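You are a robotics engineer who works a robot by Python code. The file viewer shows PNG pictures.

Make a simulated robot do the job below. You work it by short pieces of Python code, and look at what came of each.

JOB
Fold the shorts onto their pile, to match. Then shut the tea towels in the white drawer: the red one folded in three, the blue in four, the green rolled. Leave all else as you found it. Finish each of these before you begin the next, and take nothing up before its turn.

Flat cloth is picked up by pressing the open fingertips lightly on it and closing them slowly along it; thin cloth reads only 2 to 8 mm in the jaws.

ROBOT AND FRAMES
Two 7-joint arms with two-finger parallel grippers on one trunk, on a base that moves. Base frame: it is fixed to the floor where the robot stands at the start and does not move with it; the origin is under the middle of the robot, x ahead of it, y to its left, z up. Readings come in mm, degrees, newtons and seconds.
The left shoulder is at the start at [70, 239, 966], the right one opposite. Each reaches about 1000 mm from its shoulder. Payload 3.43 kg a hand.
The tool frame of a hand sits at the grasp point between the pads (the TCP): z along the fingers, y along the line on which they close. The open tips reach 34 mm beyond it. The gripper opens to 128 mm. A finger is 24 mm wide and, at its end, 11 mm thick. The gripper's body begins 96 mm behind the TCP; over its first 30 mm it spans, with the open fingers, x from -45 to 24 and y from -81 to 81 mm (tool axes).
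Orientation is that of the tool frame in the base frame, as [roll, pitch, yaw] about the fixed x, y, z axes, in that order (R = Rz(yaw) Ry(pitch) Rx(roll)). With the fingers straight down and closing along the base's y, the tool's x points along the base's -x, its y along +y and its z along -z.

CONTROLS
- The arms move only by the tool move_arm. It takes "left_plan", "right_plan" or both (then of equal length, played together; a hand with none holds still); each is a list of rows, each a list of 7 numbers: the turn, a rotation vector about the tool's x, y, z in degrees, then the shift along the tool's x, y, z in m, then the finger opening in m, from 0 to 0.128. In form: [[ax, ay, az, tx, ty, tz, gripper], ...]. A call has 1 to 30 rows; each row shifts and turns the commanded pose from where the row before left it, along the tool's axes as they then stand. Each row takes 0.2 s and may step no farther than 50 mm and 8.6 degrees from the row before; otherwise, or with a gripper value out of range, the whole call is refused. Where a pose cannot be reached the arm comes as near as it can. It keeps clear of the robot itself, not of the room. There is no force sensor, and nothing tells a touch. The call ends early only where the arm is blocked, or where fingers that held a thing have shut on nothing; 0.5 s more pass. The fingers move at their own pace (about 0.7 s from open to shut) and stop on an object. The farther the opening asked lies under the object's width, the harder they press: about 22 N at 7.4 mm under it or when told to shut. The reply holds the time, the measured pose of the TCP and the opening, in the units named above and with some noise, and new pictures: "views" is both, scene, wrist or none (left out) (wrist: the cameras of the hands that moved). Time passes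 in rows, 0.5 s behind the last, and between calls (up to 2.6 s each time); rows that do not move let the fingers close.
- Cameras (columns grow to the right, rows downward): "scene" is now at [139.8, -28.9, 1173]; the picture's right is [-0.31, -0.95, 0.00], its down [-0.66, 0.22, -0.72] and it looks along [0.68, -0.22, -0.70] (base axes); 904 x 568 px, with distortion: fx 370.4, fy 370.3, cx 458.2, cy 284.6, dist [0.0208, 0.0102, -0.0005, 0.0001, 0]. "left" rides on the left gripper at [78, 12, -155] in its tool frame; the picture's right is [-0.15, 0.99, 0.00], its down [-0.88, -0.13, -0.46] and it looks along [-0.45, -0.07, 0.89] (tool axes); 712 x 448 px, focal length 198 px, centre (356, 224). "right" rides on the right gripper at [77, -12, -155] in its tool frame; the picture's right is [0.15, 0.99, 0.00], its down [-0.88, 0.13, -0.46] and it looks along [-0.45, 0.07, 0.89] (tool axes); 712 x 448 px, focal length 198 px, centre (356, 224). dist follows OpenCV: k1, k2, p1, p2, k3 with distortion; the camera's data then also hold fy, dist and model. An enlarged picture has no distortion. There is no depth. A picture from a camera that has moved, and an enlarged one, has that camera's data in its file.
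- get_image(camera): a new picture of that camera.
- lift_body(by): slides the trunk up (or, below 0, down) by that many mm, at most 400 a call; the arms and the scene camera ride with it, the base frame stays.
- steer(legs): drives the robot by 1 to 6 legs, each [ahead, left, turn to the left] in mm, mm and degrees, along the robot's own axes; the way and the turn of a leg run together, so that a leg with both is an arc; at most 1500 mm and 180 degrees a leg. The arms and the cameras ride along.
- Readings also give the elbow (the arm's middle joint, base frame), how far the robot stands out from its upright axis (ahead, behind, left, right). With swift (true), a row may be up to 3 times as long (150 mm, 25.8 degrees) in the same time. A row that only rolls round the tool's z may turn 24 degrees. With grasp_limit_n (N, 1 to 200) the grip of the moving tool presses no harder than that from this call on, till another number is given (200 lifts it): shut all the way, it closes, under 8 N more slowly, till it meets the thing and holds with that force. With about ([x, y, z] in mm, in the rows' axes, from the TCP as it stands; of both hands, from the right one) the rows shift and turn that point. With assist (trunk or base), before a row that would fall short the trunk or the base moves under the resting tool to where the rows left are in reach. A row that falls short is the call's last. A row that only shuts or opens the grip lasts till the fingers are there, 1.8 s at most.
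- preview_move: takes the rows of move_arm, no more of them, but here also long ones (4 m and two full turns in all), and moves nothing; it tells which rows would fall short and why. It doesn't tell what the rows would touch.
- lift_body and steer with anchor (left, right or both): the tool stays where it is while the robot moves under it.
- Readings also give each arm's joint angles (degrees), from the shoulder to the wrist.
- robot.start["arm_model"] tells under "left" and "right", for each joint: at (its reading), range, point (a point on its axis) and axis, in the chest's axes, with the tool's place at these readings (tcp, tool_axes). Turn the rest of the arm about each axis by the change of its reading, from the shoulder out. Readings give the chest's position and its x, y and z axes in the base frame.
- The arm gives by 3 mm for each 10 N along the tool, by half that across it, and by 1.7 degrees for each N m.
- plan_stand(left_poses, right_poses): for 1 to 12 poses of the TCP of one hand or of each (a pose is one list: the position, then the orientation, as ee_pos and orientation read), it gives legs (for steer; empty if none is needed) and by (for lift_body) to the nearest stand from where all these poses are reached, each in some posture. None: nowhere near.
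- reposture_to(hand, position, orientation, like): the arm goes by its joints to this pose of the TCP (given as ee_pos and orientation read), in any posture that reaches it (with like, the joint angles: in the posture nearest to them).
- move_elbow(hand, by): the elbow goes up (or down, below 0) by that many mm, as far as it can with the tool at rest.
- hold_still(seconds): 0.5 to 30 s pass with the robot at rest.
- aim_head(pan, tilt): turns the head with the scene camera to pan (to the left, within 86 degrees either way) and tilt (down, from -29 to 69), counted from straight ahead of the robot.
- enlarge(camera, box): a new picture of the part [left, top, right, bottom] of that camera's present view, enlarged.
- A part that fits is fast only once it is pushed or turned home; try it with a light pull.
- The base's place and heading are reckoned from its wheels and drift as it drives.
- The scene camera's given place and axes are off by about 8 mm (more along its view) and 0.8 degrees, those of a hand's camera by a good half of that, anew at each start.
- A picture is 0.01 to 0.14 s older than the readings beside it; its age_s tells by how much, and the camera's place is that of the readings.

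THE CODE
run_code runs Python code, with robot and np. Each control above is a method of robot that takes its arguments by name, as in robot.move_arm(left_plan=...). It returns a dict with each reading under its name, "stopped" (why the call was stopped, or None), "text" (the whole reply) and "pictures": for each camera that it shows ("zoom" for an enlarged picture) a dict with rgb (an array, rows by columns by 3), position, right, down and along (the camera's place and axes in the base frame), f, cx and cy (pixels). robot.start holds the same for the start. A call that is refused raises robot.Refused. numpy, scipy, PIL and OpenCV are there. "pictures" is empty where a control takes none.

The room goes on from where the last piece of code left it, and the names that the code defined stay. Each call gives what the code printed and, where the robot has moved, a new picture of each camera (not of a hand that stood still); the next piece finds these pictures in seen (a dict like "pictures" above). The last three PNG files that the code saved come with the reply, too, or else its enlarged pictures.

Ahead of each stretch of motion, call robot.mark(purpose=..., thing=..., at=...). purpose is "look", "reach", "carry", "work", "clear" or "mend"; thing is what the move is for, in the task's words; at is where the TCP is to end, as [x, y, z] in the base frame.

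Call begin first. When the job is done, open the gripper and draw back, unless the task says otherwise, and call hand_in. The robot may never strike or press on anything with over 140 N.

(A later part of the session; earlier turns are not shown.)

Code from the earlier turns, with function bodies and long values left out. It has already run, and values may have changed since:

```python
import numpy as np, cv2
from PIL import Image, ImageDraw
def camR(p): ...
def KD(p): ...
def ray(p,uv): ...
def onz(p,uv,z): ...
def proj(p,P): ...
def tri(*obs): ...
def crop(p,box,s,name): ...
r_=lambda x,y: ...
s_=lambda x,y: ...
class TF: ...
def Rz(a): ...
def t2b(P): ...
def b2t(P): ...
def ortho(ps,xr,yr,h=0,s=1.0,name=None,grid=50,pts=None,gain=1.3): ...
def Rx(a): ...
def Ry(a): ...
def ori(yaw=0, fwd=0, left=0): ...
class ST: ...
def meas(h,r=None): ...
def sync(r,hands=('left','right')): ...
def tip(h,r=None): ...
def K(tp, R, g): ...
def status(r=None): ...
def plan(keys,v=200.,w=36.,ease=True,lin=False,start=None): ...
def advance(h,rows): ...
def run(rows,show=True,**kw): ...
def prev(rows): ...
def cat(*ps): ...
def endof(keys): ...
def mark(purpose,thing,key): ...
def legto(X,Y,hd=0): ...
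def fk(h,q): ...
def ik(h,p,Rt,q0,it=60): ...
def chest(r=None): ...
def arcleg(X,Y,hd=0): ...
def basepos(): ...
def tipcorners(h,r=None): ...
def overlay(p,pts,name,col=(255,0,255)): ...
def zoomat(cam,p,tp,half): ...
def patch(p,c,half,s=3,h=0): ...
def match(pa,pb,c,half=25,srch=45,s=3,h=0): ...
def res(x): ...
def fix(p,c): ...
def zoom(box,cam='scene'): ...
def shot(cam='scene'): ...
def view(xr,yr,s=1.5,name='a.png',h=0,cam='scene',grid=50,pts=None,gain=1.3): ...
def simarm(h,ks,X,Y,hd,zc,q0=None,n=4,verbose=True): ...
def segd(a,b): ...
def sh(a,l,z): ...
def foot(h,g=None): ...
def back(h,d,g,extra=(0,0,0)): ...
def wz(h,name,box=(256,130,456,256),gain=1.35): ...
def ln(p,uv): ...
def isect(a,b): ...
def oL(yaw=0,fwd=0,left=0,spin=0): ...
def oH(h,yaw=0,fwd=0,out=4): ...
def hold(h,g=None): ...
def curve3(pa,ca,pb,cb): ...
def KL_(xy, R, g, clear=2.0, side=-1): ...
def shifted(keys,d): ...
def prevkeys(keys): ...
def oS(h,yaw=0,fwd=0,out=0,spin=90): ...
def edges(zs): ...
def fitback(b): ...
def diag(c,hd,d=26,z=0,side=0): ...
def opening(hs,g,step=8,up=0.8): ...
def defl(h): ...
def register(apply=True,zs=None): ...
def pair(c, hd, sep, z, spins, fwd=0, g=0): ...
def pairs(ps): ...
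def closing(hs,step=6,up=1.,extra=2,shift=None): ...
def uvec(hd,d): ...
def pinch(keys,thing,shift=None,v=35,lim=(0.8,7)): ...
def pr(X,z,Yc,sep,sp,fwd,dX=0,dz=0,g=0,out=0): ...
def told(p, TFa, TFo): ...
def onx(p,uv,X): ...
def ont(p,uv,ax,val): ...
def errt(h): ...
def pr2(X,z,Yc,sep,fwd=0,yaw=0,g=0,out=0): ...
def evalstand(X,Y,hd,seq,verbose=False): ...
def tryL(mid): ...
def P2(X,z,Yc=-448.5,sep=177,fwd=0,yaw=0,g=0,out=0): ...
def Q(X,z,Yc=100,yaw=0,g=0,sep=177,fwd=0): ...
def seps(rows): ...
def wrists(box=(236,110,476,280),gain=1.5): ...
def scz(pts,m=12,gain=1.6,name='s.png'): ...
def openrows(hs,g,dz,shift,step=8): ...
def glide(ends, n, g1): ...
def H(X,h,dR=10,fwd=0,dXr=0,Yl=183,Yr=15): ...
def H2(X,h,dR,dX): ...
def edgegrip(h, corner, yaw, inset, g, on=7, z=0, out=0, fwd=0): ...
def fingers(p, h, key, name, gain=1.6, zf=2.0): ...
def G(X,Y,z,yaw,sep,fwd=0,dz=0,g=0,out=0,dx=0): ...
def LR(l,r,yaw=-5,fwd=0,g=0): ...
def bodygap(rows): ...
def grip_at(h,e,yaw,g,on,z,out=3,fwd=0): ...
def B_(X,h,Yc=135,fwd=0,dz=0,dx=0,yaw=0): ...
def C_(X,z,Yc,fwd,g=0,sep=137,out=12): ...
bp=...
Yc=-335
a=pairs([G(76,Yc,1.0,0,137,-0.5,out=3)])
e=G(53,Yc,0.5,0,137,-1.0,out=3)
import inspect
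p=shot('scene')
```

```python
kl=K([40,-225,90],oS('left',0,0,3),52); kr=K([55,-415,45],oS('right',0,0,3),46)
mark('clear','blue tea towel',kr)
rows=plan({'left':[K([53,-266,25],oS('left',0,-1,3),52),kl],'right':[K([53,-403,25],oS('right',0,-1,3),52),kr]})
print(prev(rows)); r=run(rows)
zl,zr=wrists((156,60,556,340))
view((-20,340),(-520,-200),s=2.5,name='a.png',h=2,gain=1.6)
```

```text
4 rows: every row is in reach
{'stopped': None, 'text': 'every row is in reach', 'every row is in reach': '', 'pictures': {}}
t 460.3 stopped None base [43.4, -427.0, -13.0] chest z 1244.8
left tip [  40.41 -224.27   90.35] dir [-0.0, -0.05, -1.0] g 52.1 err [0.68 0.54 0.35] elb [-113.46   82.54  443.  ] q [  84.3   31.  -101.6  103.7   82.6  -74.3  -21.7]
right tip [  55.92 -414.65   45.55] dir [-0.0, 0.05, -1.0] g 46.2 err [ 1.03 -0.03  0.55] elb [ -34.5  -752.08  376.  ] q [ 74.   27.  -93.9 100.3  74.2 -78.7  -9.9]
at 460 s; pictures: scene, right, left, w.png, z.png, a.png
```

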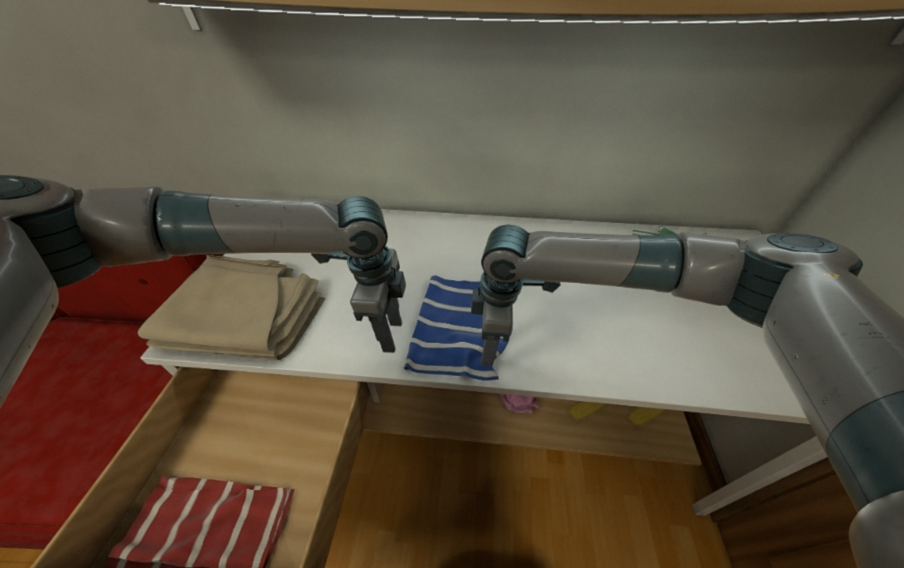

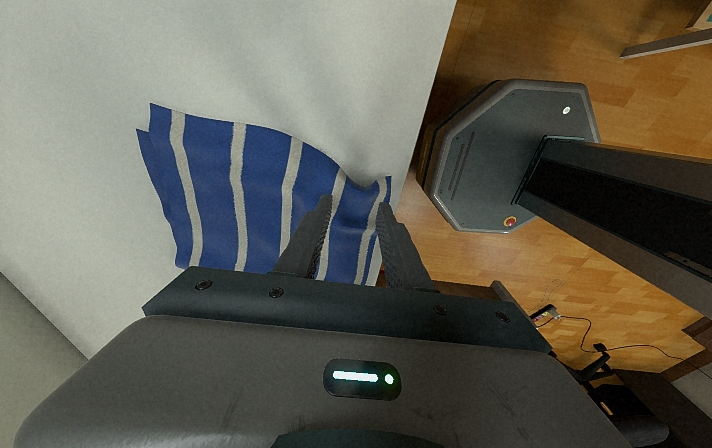

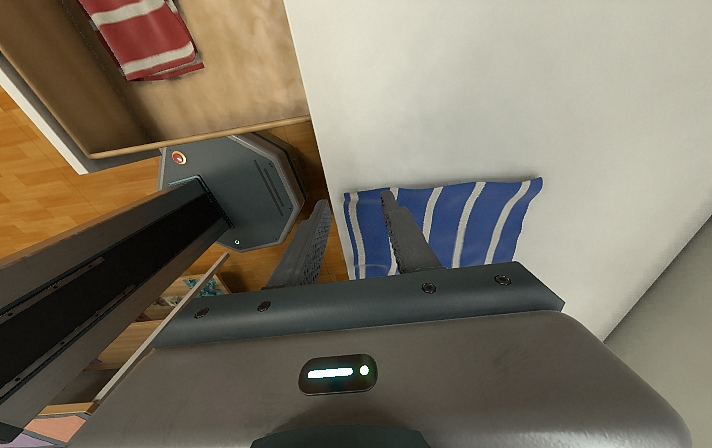

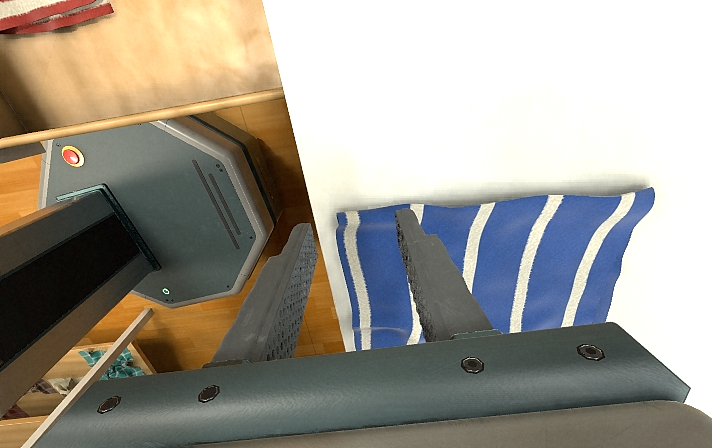

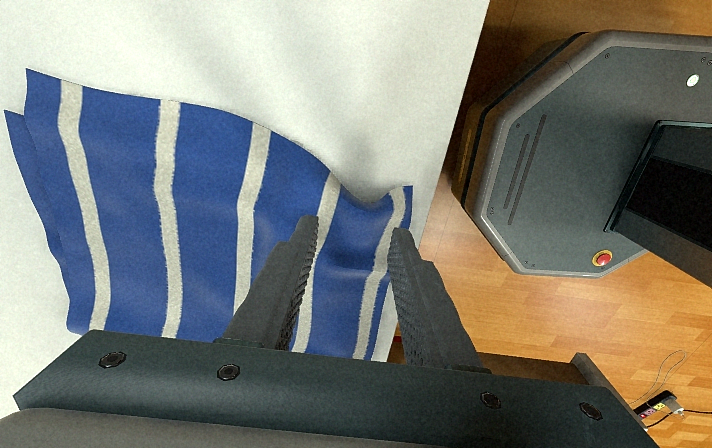

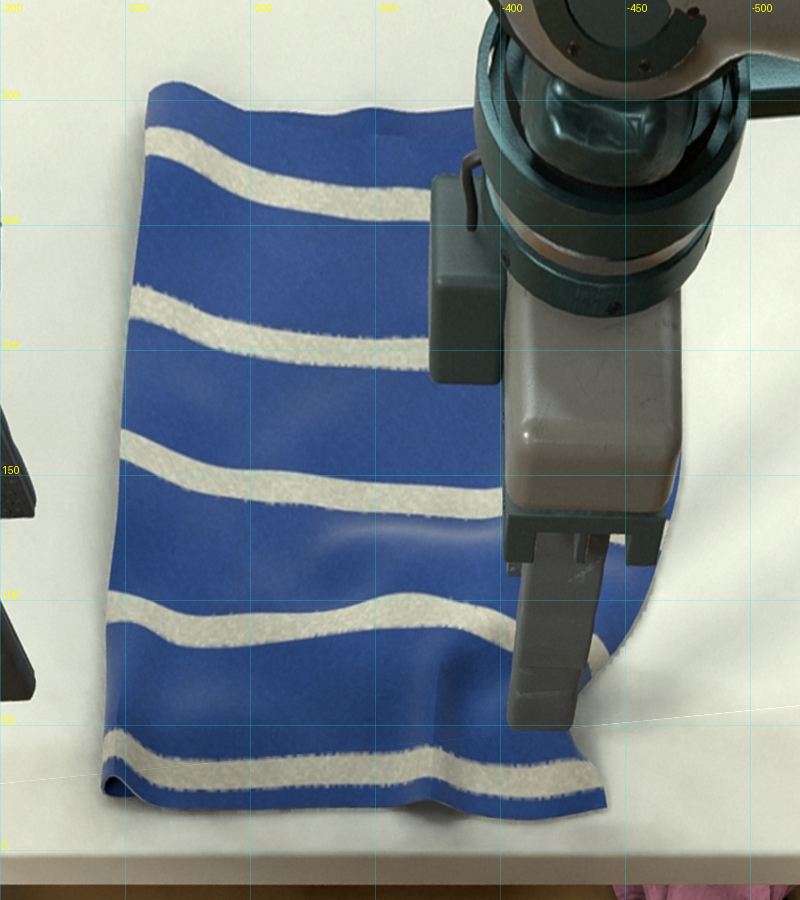

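```python
z1=scz([[0,-230,0],[0,-470,0],[110,-470,10],[110,-230,10]],m=4,gain=1.8)
zr=zoom((330,140,420,230),'right'); Image.fromarray(np.clip(zr['rgb']*1.8,0,255).astype(np.uint8)).save('z.png')
zl=zoom((330,180,430,280),'left'); Image.fromarray(np.clip(zl['rgb']*1.8,0,255).astype(np.uint8)).save('w.png')
```

```text
at 460 s; pictures: s.png, z.png, w.png
```

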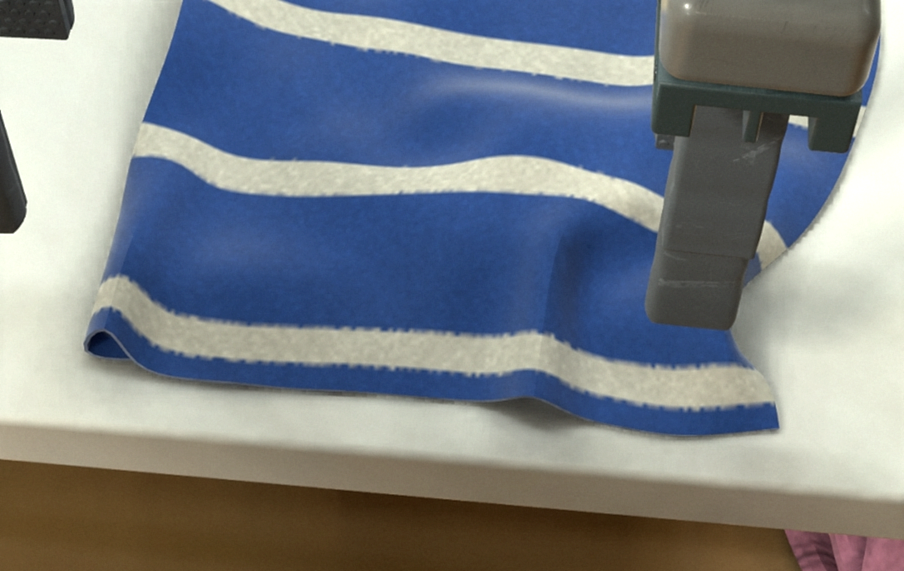

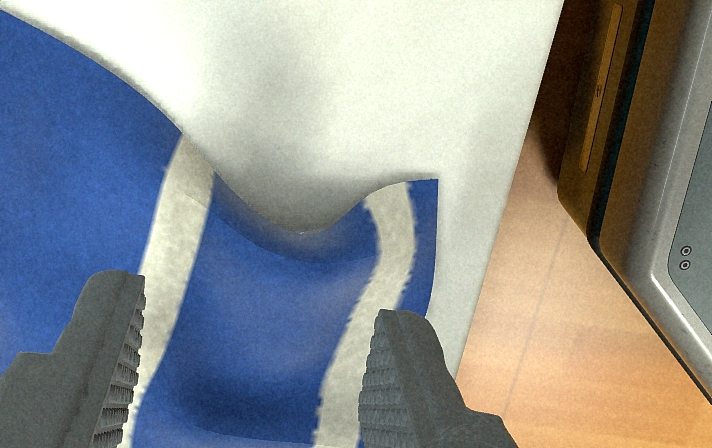

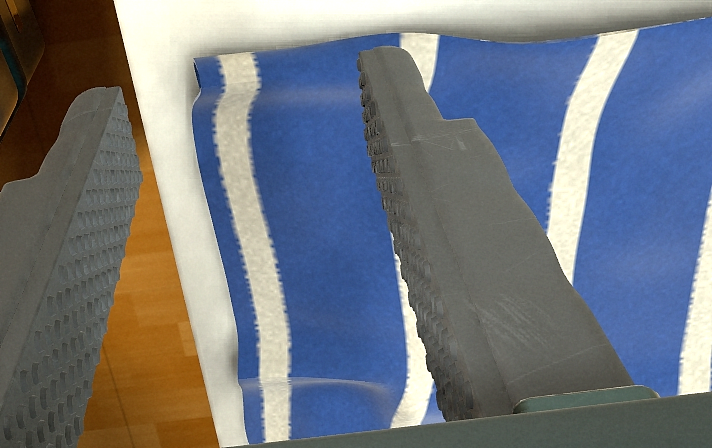

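```python
zr=zoom((146,85,306,185),'right'); Image.fromarray(np.clip(zr['rgb']*1.8,0,255).astype(np.uint8)).save('z.png')
zr2=zoom((120,85,400,290),'right'); Image.fromarray(np.clip(zr2['rgb']*1.8,0,255).astype(np.uint8)).save('w.png')
view((-20,340),(-520,-200),s=2.5,name='a.png',h=2,gain=1.8,cam='right')
pr=shot('right')
for n,uv in dict(Afar=(150,103),Bfar=(136,129),Anear=(390,176),s1=(178,111),s2=(240,123),s3=(297,139),s4=(340,169)).items(): print(n,ont(pr,uv,2,2).round())
```

```text
Afar [ 269. -476.    2.]
Bfar [ 292. -449.    2.]
Anear [  17. -442.    2.]
s1 [ 243. -473.    2.]
s2 [ 183. -472.    2.]
s3 [ 125. -465.    2.]
s4 [  76. -441.    2.]
at 460 s; pictures: z.png, w.png, a.png
```

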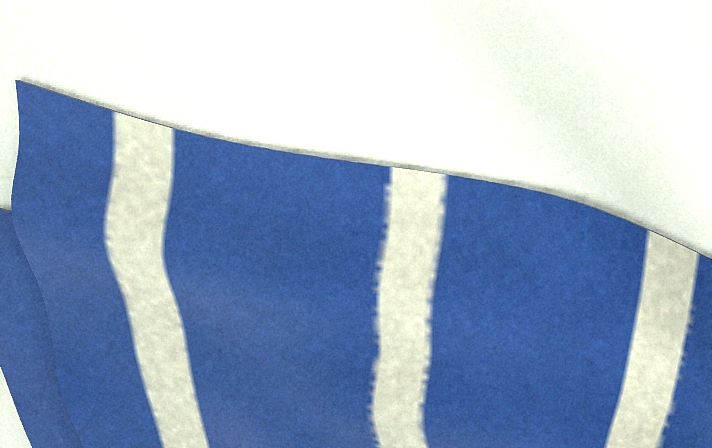

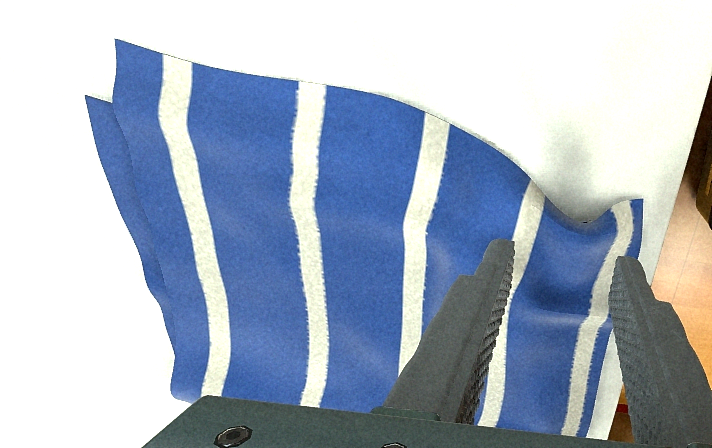

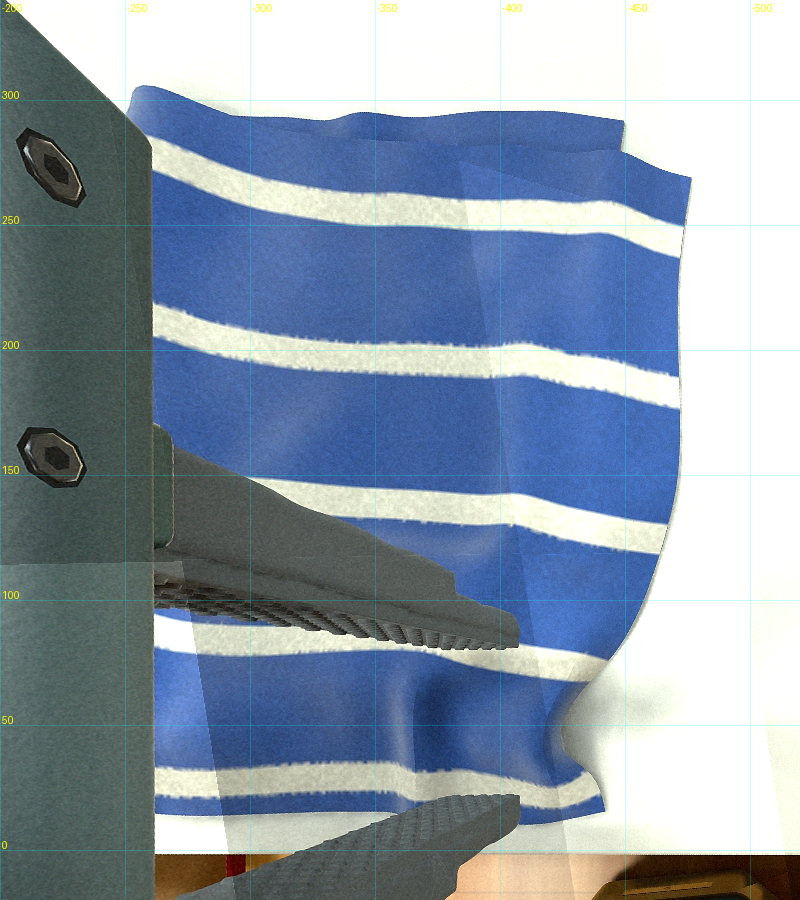

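```python
def D_(X,Y,z,g=0,fwd=0,yaw=0): return K([X,Y,z],oL(yaw,fwd,0,0),g)
print(oL(0,18,0,0).round(2))
kn=D_(31,-413,28,40,3); kf=D_(226,-444,28,40,3)
keys={'left':[K([30,-290,75],oS('left',45,0,3),46),kn],'right':[K([170,-450,60],oS('right',-40,0,0),44),kf]}
rows=plan(keys)
print(prev(rows)['text'], bodygap(rows), seps(rows))
for h,ks in (('left',[kn,D_(22,-430,375,0,18),D_(22,-230,200,0,5)]),('right',[kf,D_(243,-430,375,0,22),D_(243,-230,200,0,5)])):
    simarm(h,ks,*bp[0],bp[1],1246)
```

```text
[[-0.95  0.    0.31]
 [ 0.    1.    0.  ]
 [-0.31  0.   -0.95]]
15 rows: every row is in reach
every row is in reach 36.0 (np.float64(197.0), np.float64(214.2))
left tip [  31. -413.   28.] err 0 q [ 73.   6. -98.  89.  70. -80.  80.] elb [-72. -93. 361.] wr [  17. -413.  298.]
left tip [  22. -430.  375.] err 0 q [101.   6. -80. 105.  86. -99.  93.] elb [-62. -96. 577.] wr [ -61. -430.  632.]
left tip [  22. -230.  200.] err 0 q [ 85.  32. -86. 113.  81. -91.  75.] elb [-119.   87.  456.] wr [  -2. -230.  469.]
right tip [ 226. -444.   28.] err 0 q [ 71.  16. -85.  60.  72. -79.  50.] elb [ -28. -675.  359.] wr [ 212. -444.  298.]
right tip [ 243. -430.  375.] err 0 q [ 96.  22. -78.  82.  74. -95.  63.] elb [ -18. -715.  538.] wr [ 142. -430.  625.]
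right tip [ 243. -230.  200.] err 0 q [ 86. -15. -81.  23.  77. -87.  44.] elb [ -46. -440.  470.] wr [ 219. -230.  469.]
at 460 s; pictures: scene
```

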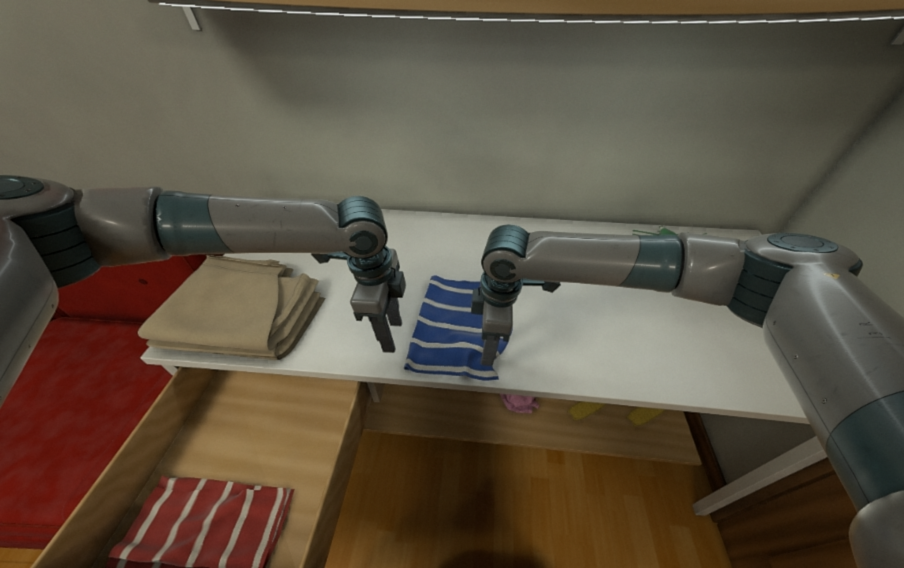

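```python
mark('reach','blue tea towel',kn)
r=run(rows)
zl,zr=wrists((256,130,456,270))
fingers(zl,'left',D_(31,-413,2,40,3),'w.png'); fingers(zr,'right',D_(226,-444,2,40,3),'z.png')
```

```text
t 463.9 stopped None base [43.4, -427.0, -13.0] chest z 1244.0
left tip [  31.54 -412.57   28.45] dir [0.06, 0.0, -1.0] g 40.2 err [0.5  0.16 0.45] elb [-67.51 -90.81 361.  ] q [ 73.7   6.6 -97.6  91.5  69.8 -81.   82.4]
right tip [ 227.35 -443.64   28.35] dir [0.05, -0.0, -1.0] g 40.2 err [ 1.4  -0.08  0.35] elb [ -21.13 -684.42  364.  ] q [ 72.7  17.7 -86.9  63.4  73.5 -78.7  52.5]
at 464 s; pictures: scene, right, left, w.png, z.png
```

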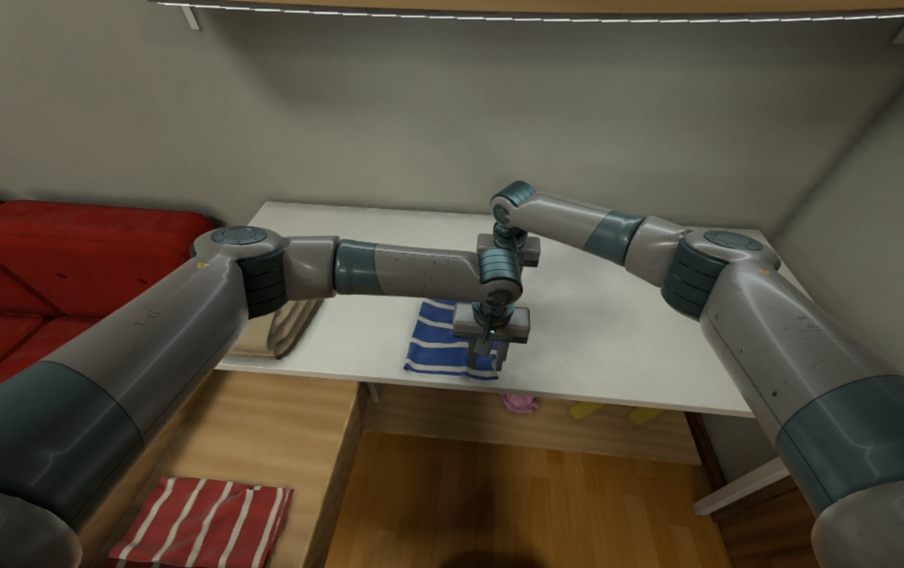

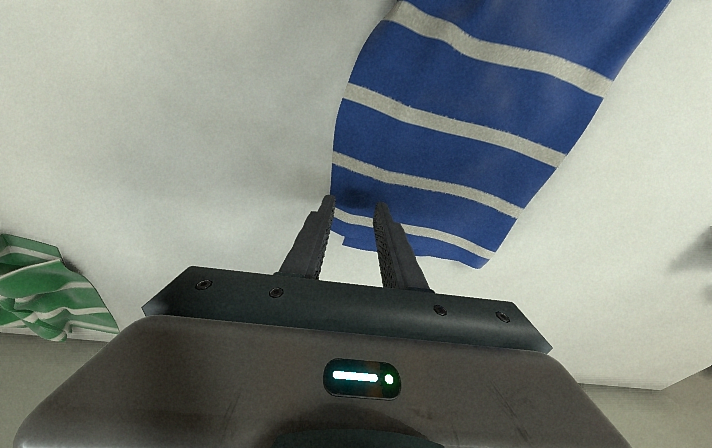

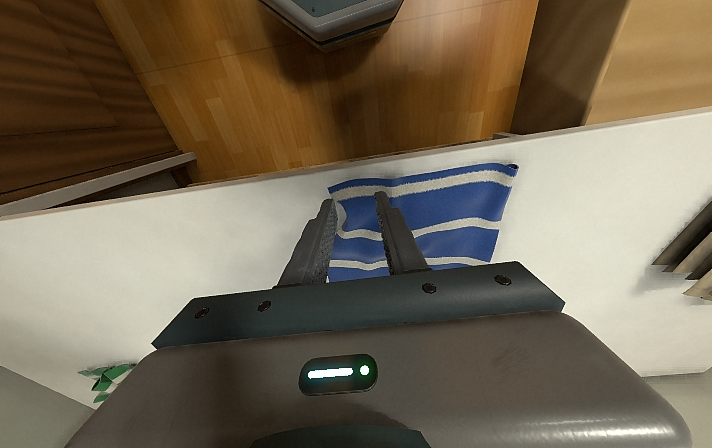

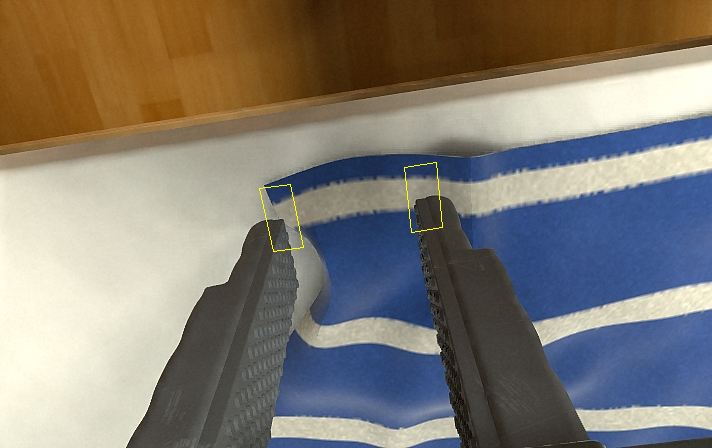

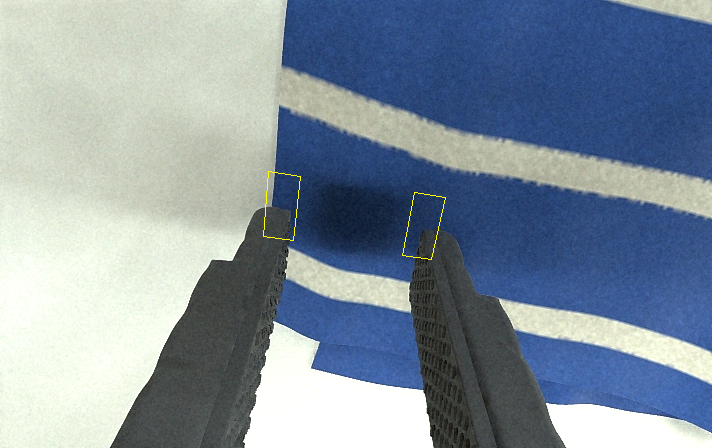

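```python
kn=D_(29,-407.5,-0.3,40,3); kf=D_(225,-444,-0.3,40,3)
mark('reach','blue tea towel',kn)
r=run(plan({'left':[D_(29,-407.5,14,40,3),kn],'right':[D_(225,-444,14,40,3),kf]},v=90),show=False)
print(errt('left').round(1),errt('right').round(1))
r=run(glide({'left':D_(29,-399.5,-0.3,0,3),'right':D_(225,-434,-0.3,0,3)},8,0.))
zl,zr=wrists((296,150,416,240))
```

```text
[1.1 0.5 4.1] [1.  0.6 4.9]
t 466.8 stopped None base [43.4, -427.1, -13.0] chest z 1244.9
left tip [  30.1  -401.3     3.86] dir [0.06, -0.0, -1.0] g 7.0 err [ 0.35 -1.88  4.15] elb [-72.87 -81.   351.  ] q [ 72.2   7.9 -99.5  90.8  68.4 -78.   81.1]
right tip [ 227.18 -435.36    4.84] dir [0.05, -0.0, -1.0] g 6.6 err [ 1.7  -1.99  5.15] elb [ -23.64 -667.34  351.  ] q [ 70.9  15.4 -87.1  59.3  72.7 -76.9  50.9]
at 467 s; pictures: scene, right, left, w.png, z.png
```

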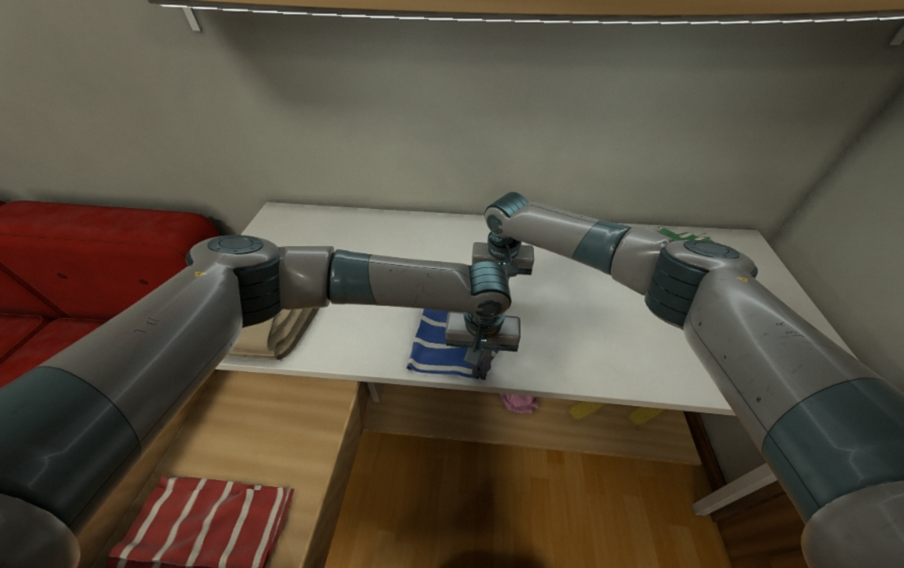

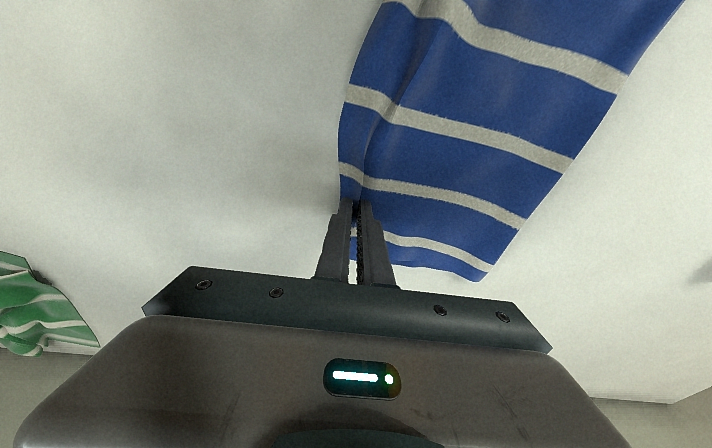

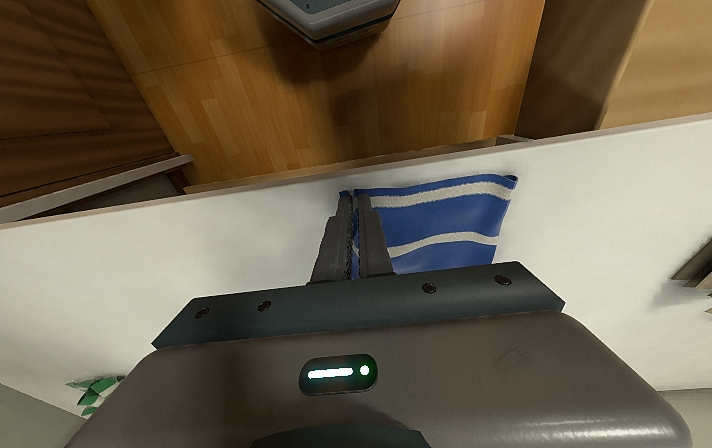

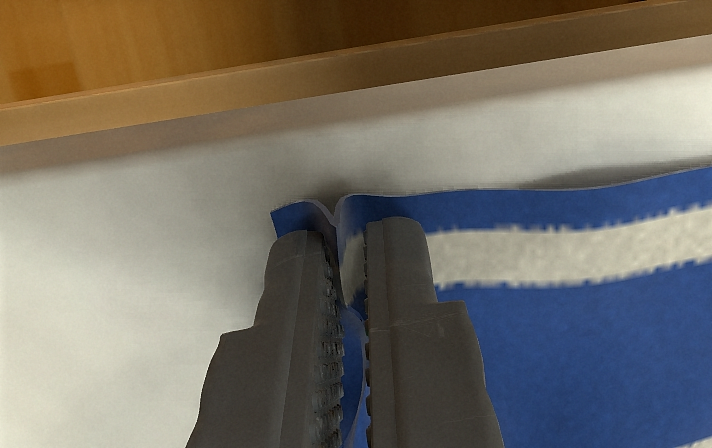

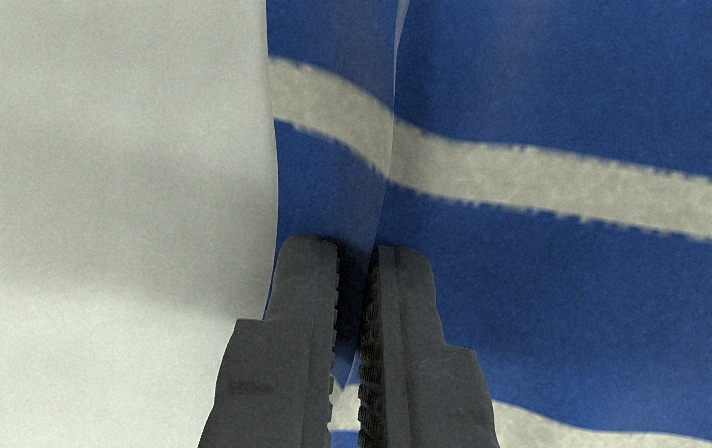

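```python
mark('work','blue tea towel',D_(22,-405,90))
r=run(cat(glide({'left':D_(29,-399.5,4,0,3),'right':D_(225,-434,4,0,3)},2,0.),)) if False else None
rows=plan({'left':[D_(29,-399.5,8,0,3),D_(24,-402,90,0,5)],'right':[D_(225,-434,8,0,3),D_(232,-412,90,0,5)]},v=110)
r=run(rows)
zl,zr=wrists((216,60,496,280))
```

```text
t 468.5 stopped None base [43.4, -427.0, -13.0] chest z 1244.6
left tip [  25.36 -401.31   89.82] dir [0.08, 0.0, -1.0] g 2.4 err [ 1.6   0.14 -0.17] elb [-60.53 -70.58 401.  ] q [ 78.8   9.2 -95.6  99.1  72.7 -84.2  86. ]
right tip [ 232.18 -412.26   90.73] dir [0.09, -0.01, -1.0] g 2.4 err [ 0.15 -0.14  0.73] elb [ -10.99 -670.52  397.  ] q [ 77.4  16.  -86.3  66.3  74.3 -82.6  56.4]
at 469 s; pictures: scene, right, left, w.png, z.png
```

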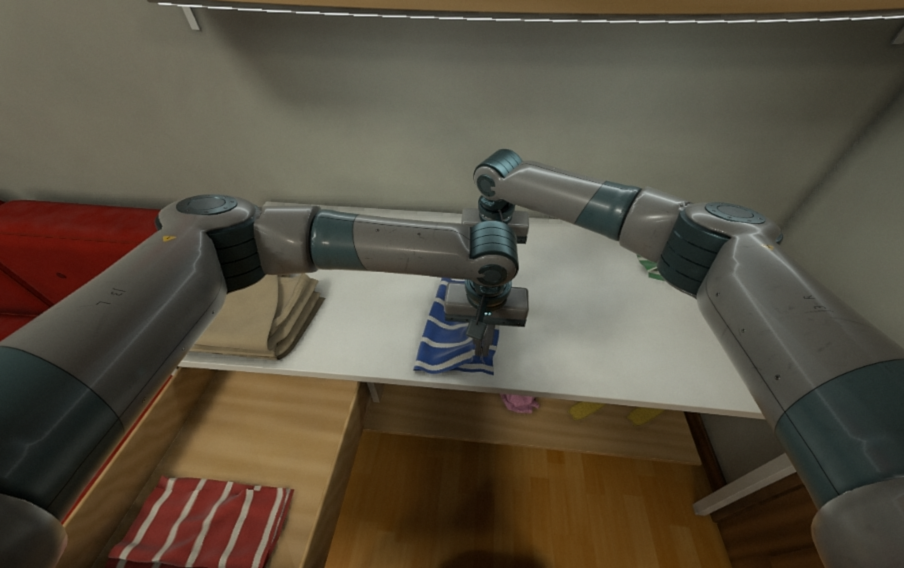

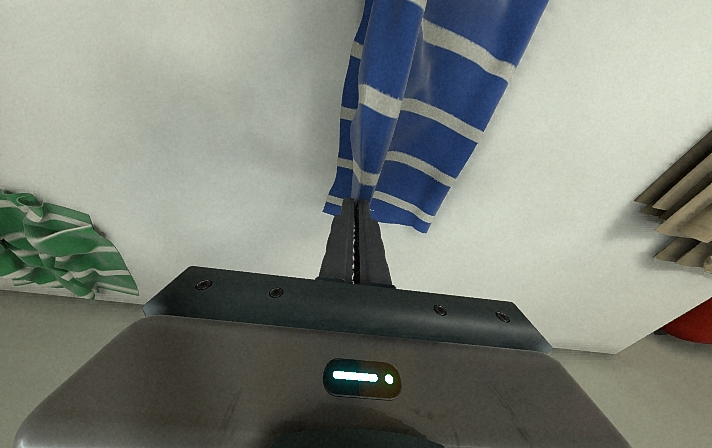

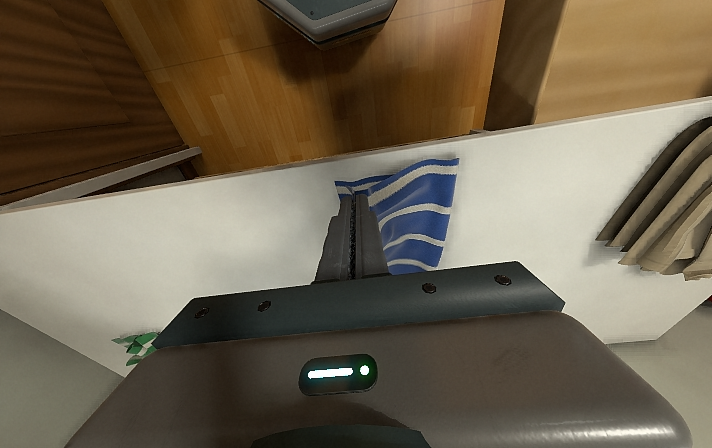

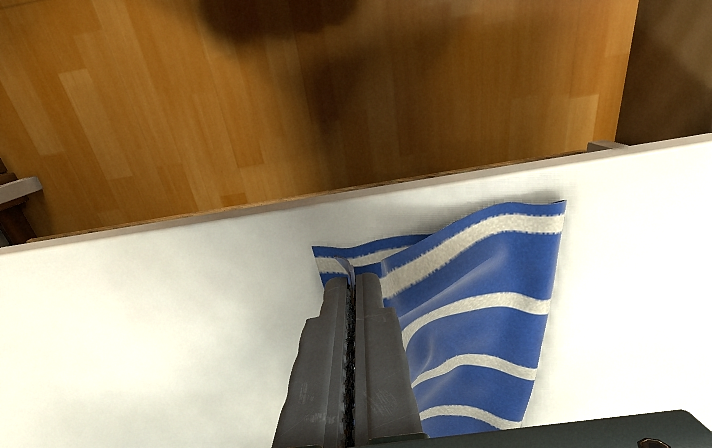

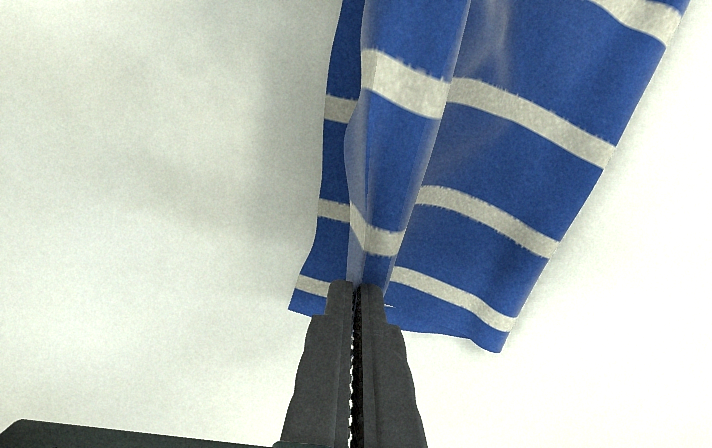

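```python
rows=plan({'left':[D_(28,-350,140,0,6),D_(32,-285,168,0,7)],'right':[D_(238,-360,140,0,6),D_(243,-295,168,0,7)]},v=150)
print(prev(rows)['text'],bodygap(rows),seps(rows))
simarm('left',[D_(32,-285,168,0,7)],*bp[0],bp[1],1246); simarm('right',[D_(243,-295,168,0,7)],*bp[0],bp[1],1246)
```

```text
6 rows: every row is in reach
every row is in reach 48.0 (np.float64(208.7), np.float64(211.2))
left tip [  32. -285.  168.] err 0 q [ 85.  25. -92. 109.  78. -86.  80.] elb [-93.  40. 454.] wr [  -1. -285.  436.]
right tip [ 243. -295.  168.] err 0 q [ 83.  -0. -85.  49.  76. -86.  54.] elb [ -13. -549.  443.] wr [ 210. -295.  436.]
at 469 s; pictures: scene
```

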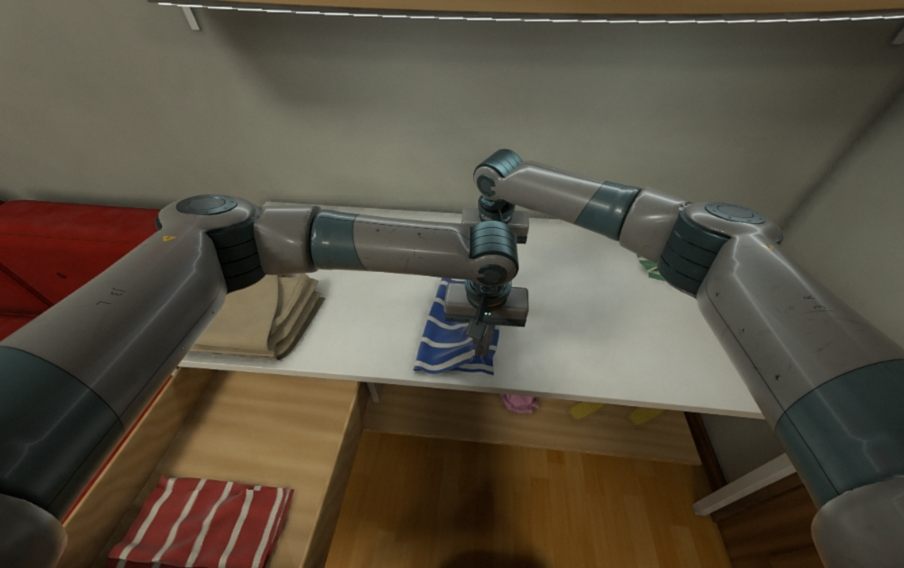

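```python
for n,z,uv in (('Bnear',zl,(313,246)),('foldnear',zl,(565,201)),('Bfar',zr,(289,309)),('foldfar',zr,(501,352)),('Bs1',zr,(297,283)),('Bs2',zr,(319,207)),('Bs3',zr,(325,107))):
    print(n,ont(z,uv,2,2).round())
z1=scz([[0,-230,0],[0,-470,0],[110,-470,100],[110,-230,100]],m=4,gain=1.8)
print(ont(z1,(100,100),2,2))
view((-20,340),(-520,-200),s=2.5,name='a.png',h=2,gain=1.8,cam='right')
```

```text
Bnear [  26. -431.    2.]
foldnear [  22. -261.    2.]
Bfar [ 291. -455.    2.]
foldfar [ 303. -284.    2.]
Bs1 [ 268. -451.    2.]
Bs2 [ 211. -440.    2.]
Bs3 [ 153. -443.    2.]
[ 155.42 -209.52    2.  ]
at 469 s; pictures: s.png, a.png
```

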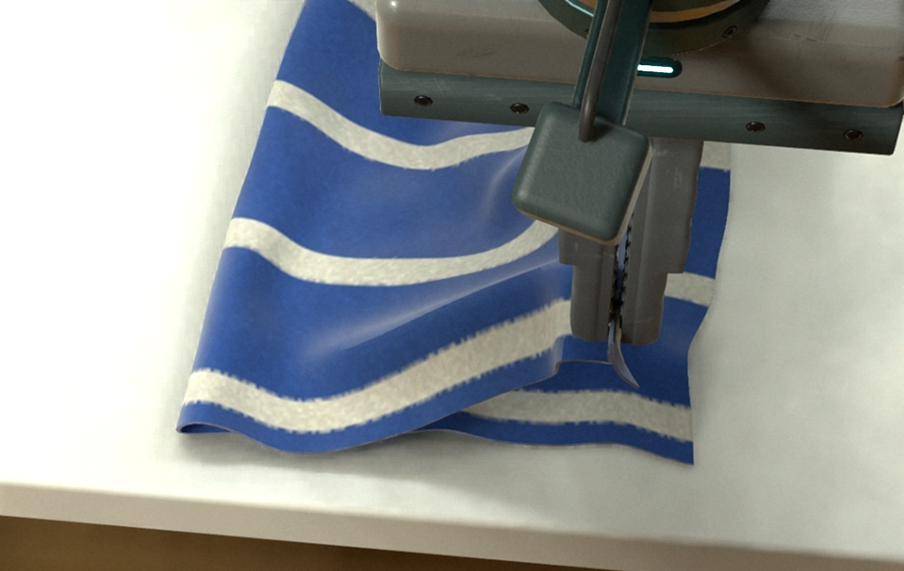

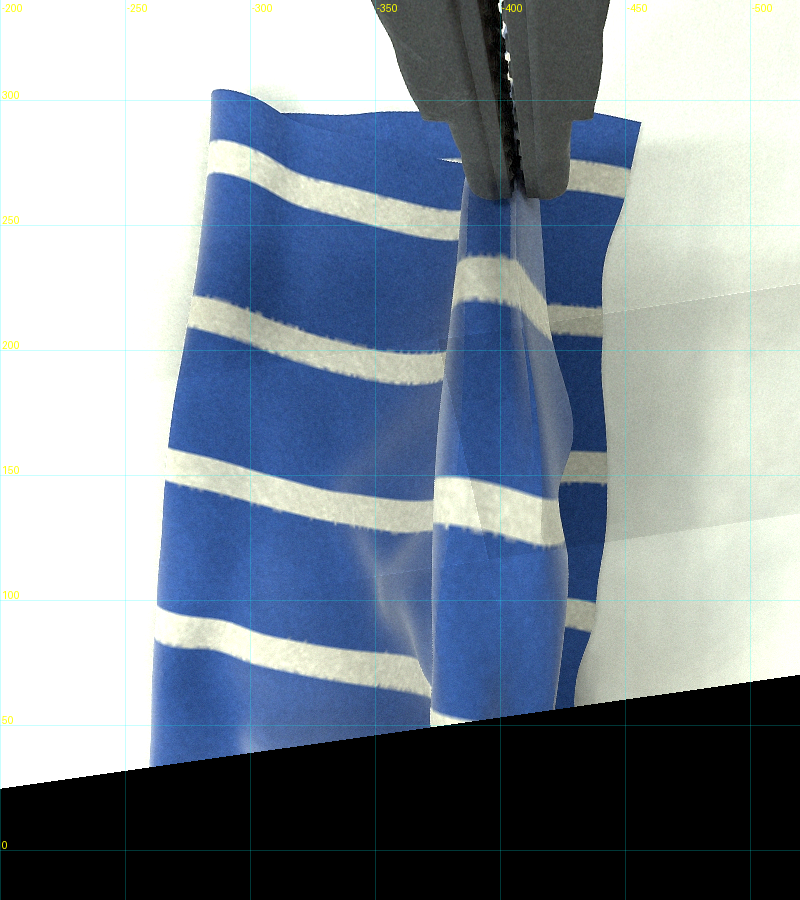

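```python
KL=[D_(33,-335,150,0,8),D_(38,-262,172,0,10),D_(38,-213,152,0,10)]
KR=[D_(242,-350,150,0,8),D_(248,-282,172,0,10),D_(248,-235,152,0,10)]
rows=plan({'left':KL,'right':KR},v=150)
pv=prev(rows); print(bodygap(rows),seps(rows))
simarm('left',KL,*bp[0],bp[1],1246); simarm('right',KR,*bp[0],bp[1],1246)
if 'every row' in pv['text']:
    mark('work','blue tea towel',KL[-1]); r=run(rows)
    zl,zr=wrists((216,60,496,280)); view((-20,340),(-520,-160),s=2.3,name='a.png',h=2,gain=1.8,cam='right')
```

```text
9 rows: every row is in reach
45.0 (np.float64(208.4), np.float64(211.1))
left tip [  33. -335.  150.] err 0 q [ 84.  18. -93. 106.  75. -86.  84.] elb [-76.  -5. 441.] wr [  -5. -335.  417.]
left tip [  38. -262.  172.] err 0 q [ 86.  28. -93. 112.  75. -85.  80.] elb [-104.   62.  457.] wr [  -9. -262.  438.]
left tip [  38. -213.  152.] err 0 q [ 84.  34. -94. 114.  73. -83.  75.] elb [-130.  101.  448.] wr [  -9. -213.  418.]
right tip [ 242. -350.  150.] err 0 q [ 81.   8. -85.  60.  75. -84.  57.] elb [  -9. -612.  430.] wr [ 204. -350.  417.]
right tip [ 248. -282.  172.] err 0 q [ 84.  -1. -85.  50.  74. -84.  56.] elb [ -14. -543.  445.] wr [ 201. -282.  438.]
right tip [ 248. -235.  152.] err 0 q [ 82. -10. -86.  36.  73. -81.  52.] elb [ -33. -479.  438.] wr [ 201. -235.  418.]
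t 471.4 stopped None base [43.4, -427.0, -13.0] chest z 1245.0
left tip [  39.88 -211.17  152.32] dir [0.17, -0.0, -0.98] g 2.4 err [2.36 1.15 0.32] elb [-127.89  104.1   448.  ] q [ 84.1  34.6 -93.1 115.2  72.9 -83.8  76.3]
right tip [ 248.11 -232.46  152.78] dir [0.17, 0.0, -0.99] g 2.4 err [1.09 2.19 0.82] elb [ -23.42 -490.26  436.  ] q [ 82.6  -8.2 -84.6  41.1  72.4 -82.8  55.2]
at 472 s; pictures: scene, right, left, w.png, z.png, a.png
```

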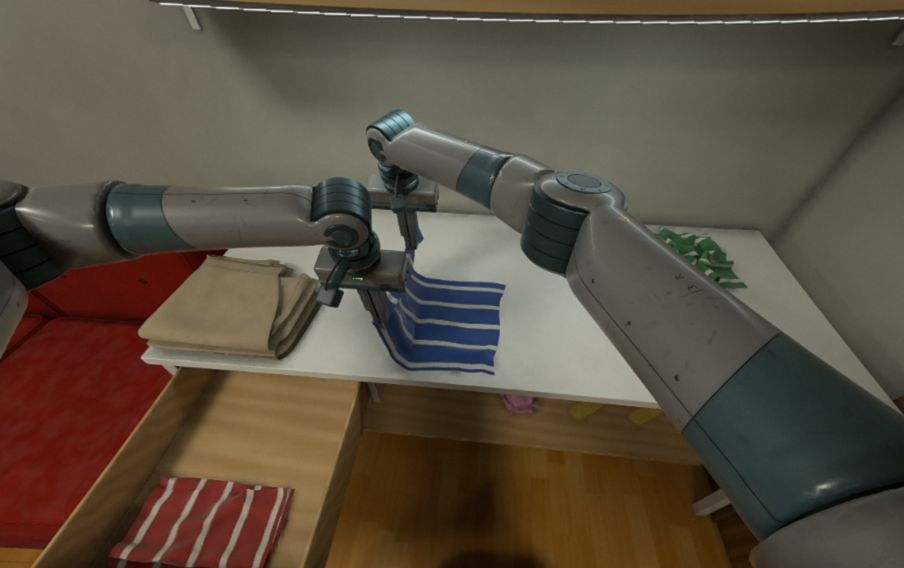

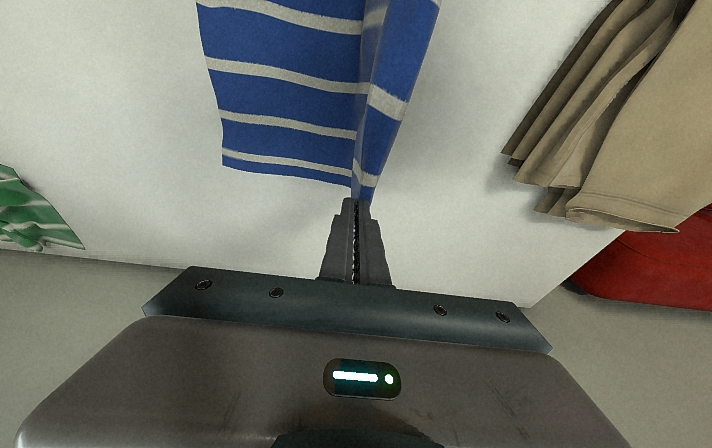

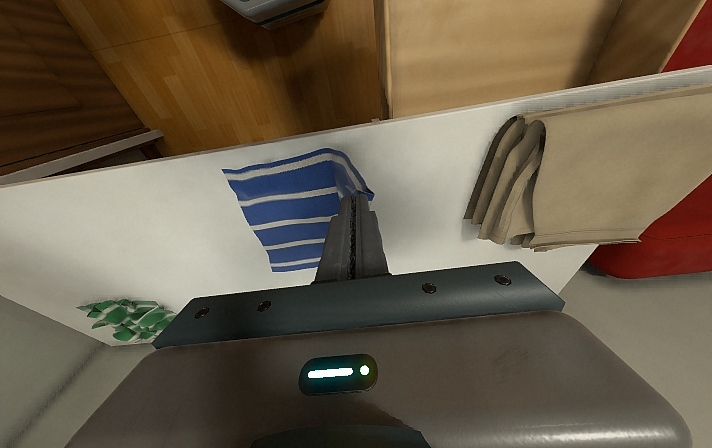

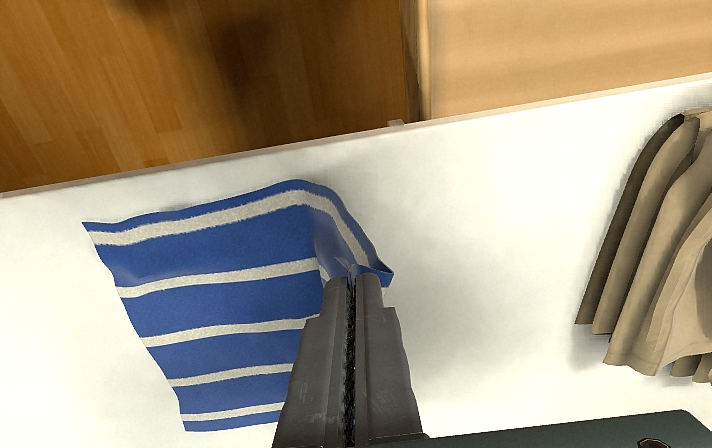

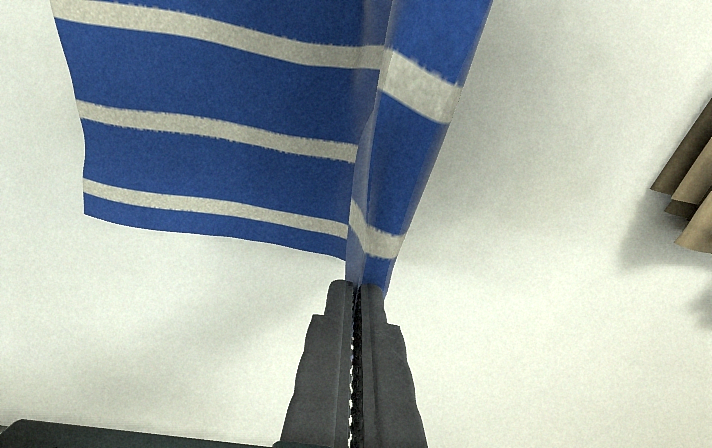

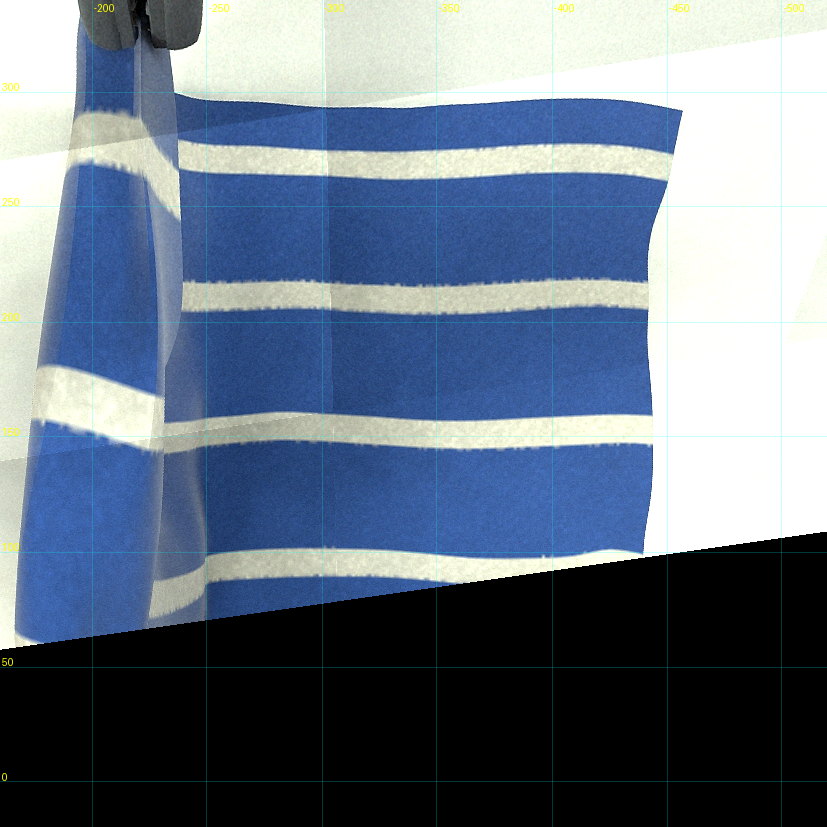

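```python
KL=[D_(38,-222,142,0,10),D_(38,-300,72,0,7),D_(38,-364,18,0,3)]
KR=[D_(248,-245,142,0,10),D_(248,-323,72,0,7),D_(248,-388,18,0,3)]
rows=plan({'left':KL,'right':KR},v=130)
mark('work','blue tea towel',KL[-1]); r=run(rows)
zl,zr=wrists((256,100,536,280)); scz([[0,-200,0],[0,-470,0],[110,-470,30],[110,-200,30]],m=4,gain=1.8)
```

```text
t 474.2 stopped None base [43.4, -427.0, -13.0] chest z 1243.9
left tip [  40.33 -362.3    19.35] dir [0.06, 0.0, -1.0] g 2.4 err [2.62 0.86 1.35] elb [-76.94 -46.52 358.  ] q [ 72.9  12.6 -97.4  93.9  68.9 -79.9  79.1]
right tip [ 248.55 -386.48   18.24] dir [0.05, -0.0, -1.0] g 2.4 err [1.08 1.3  0.25] elb [ -17.56 -606.32  363.  ] q [ 73.1   7.3 -87.7  48.1  74.9 -76.9  47.5]
at 474 s; pictures: scene, right, left, w.png, z.png, s.png
```

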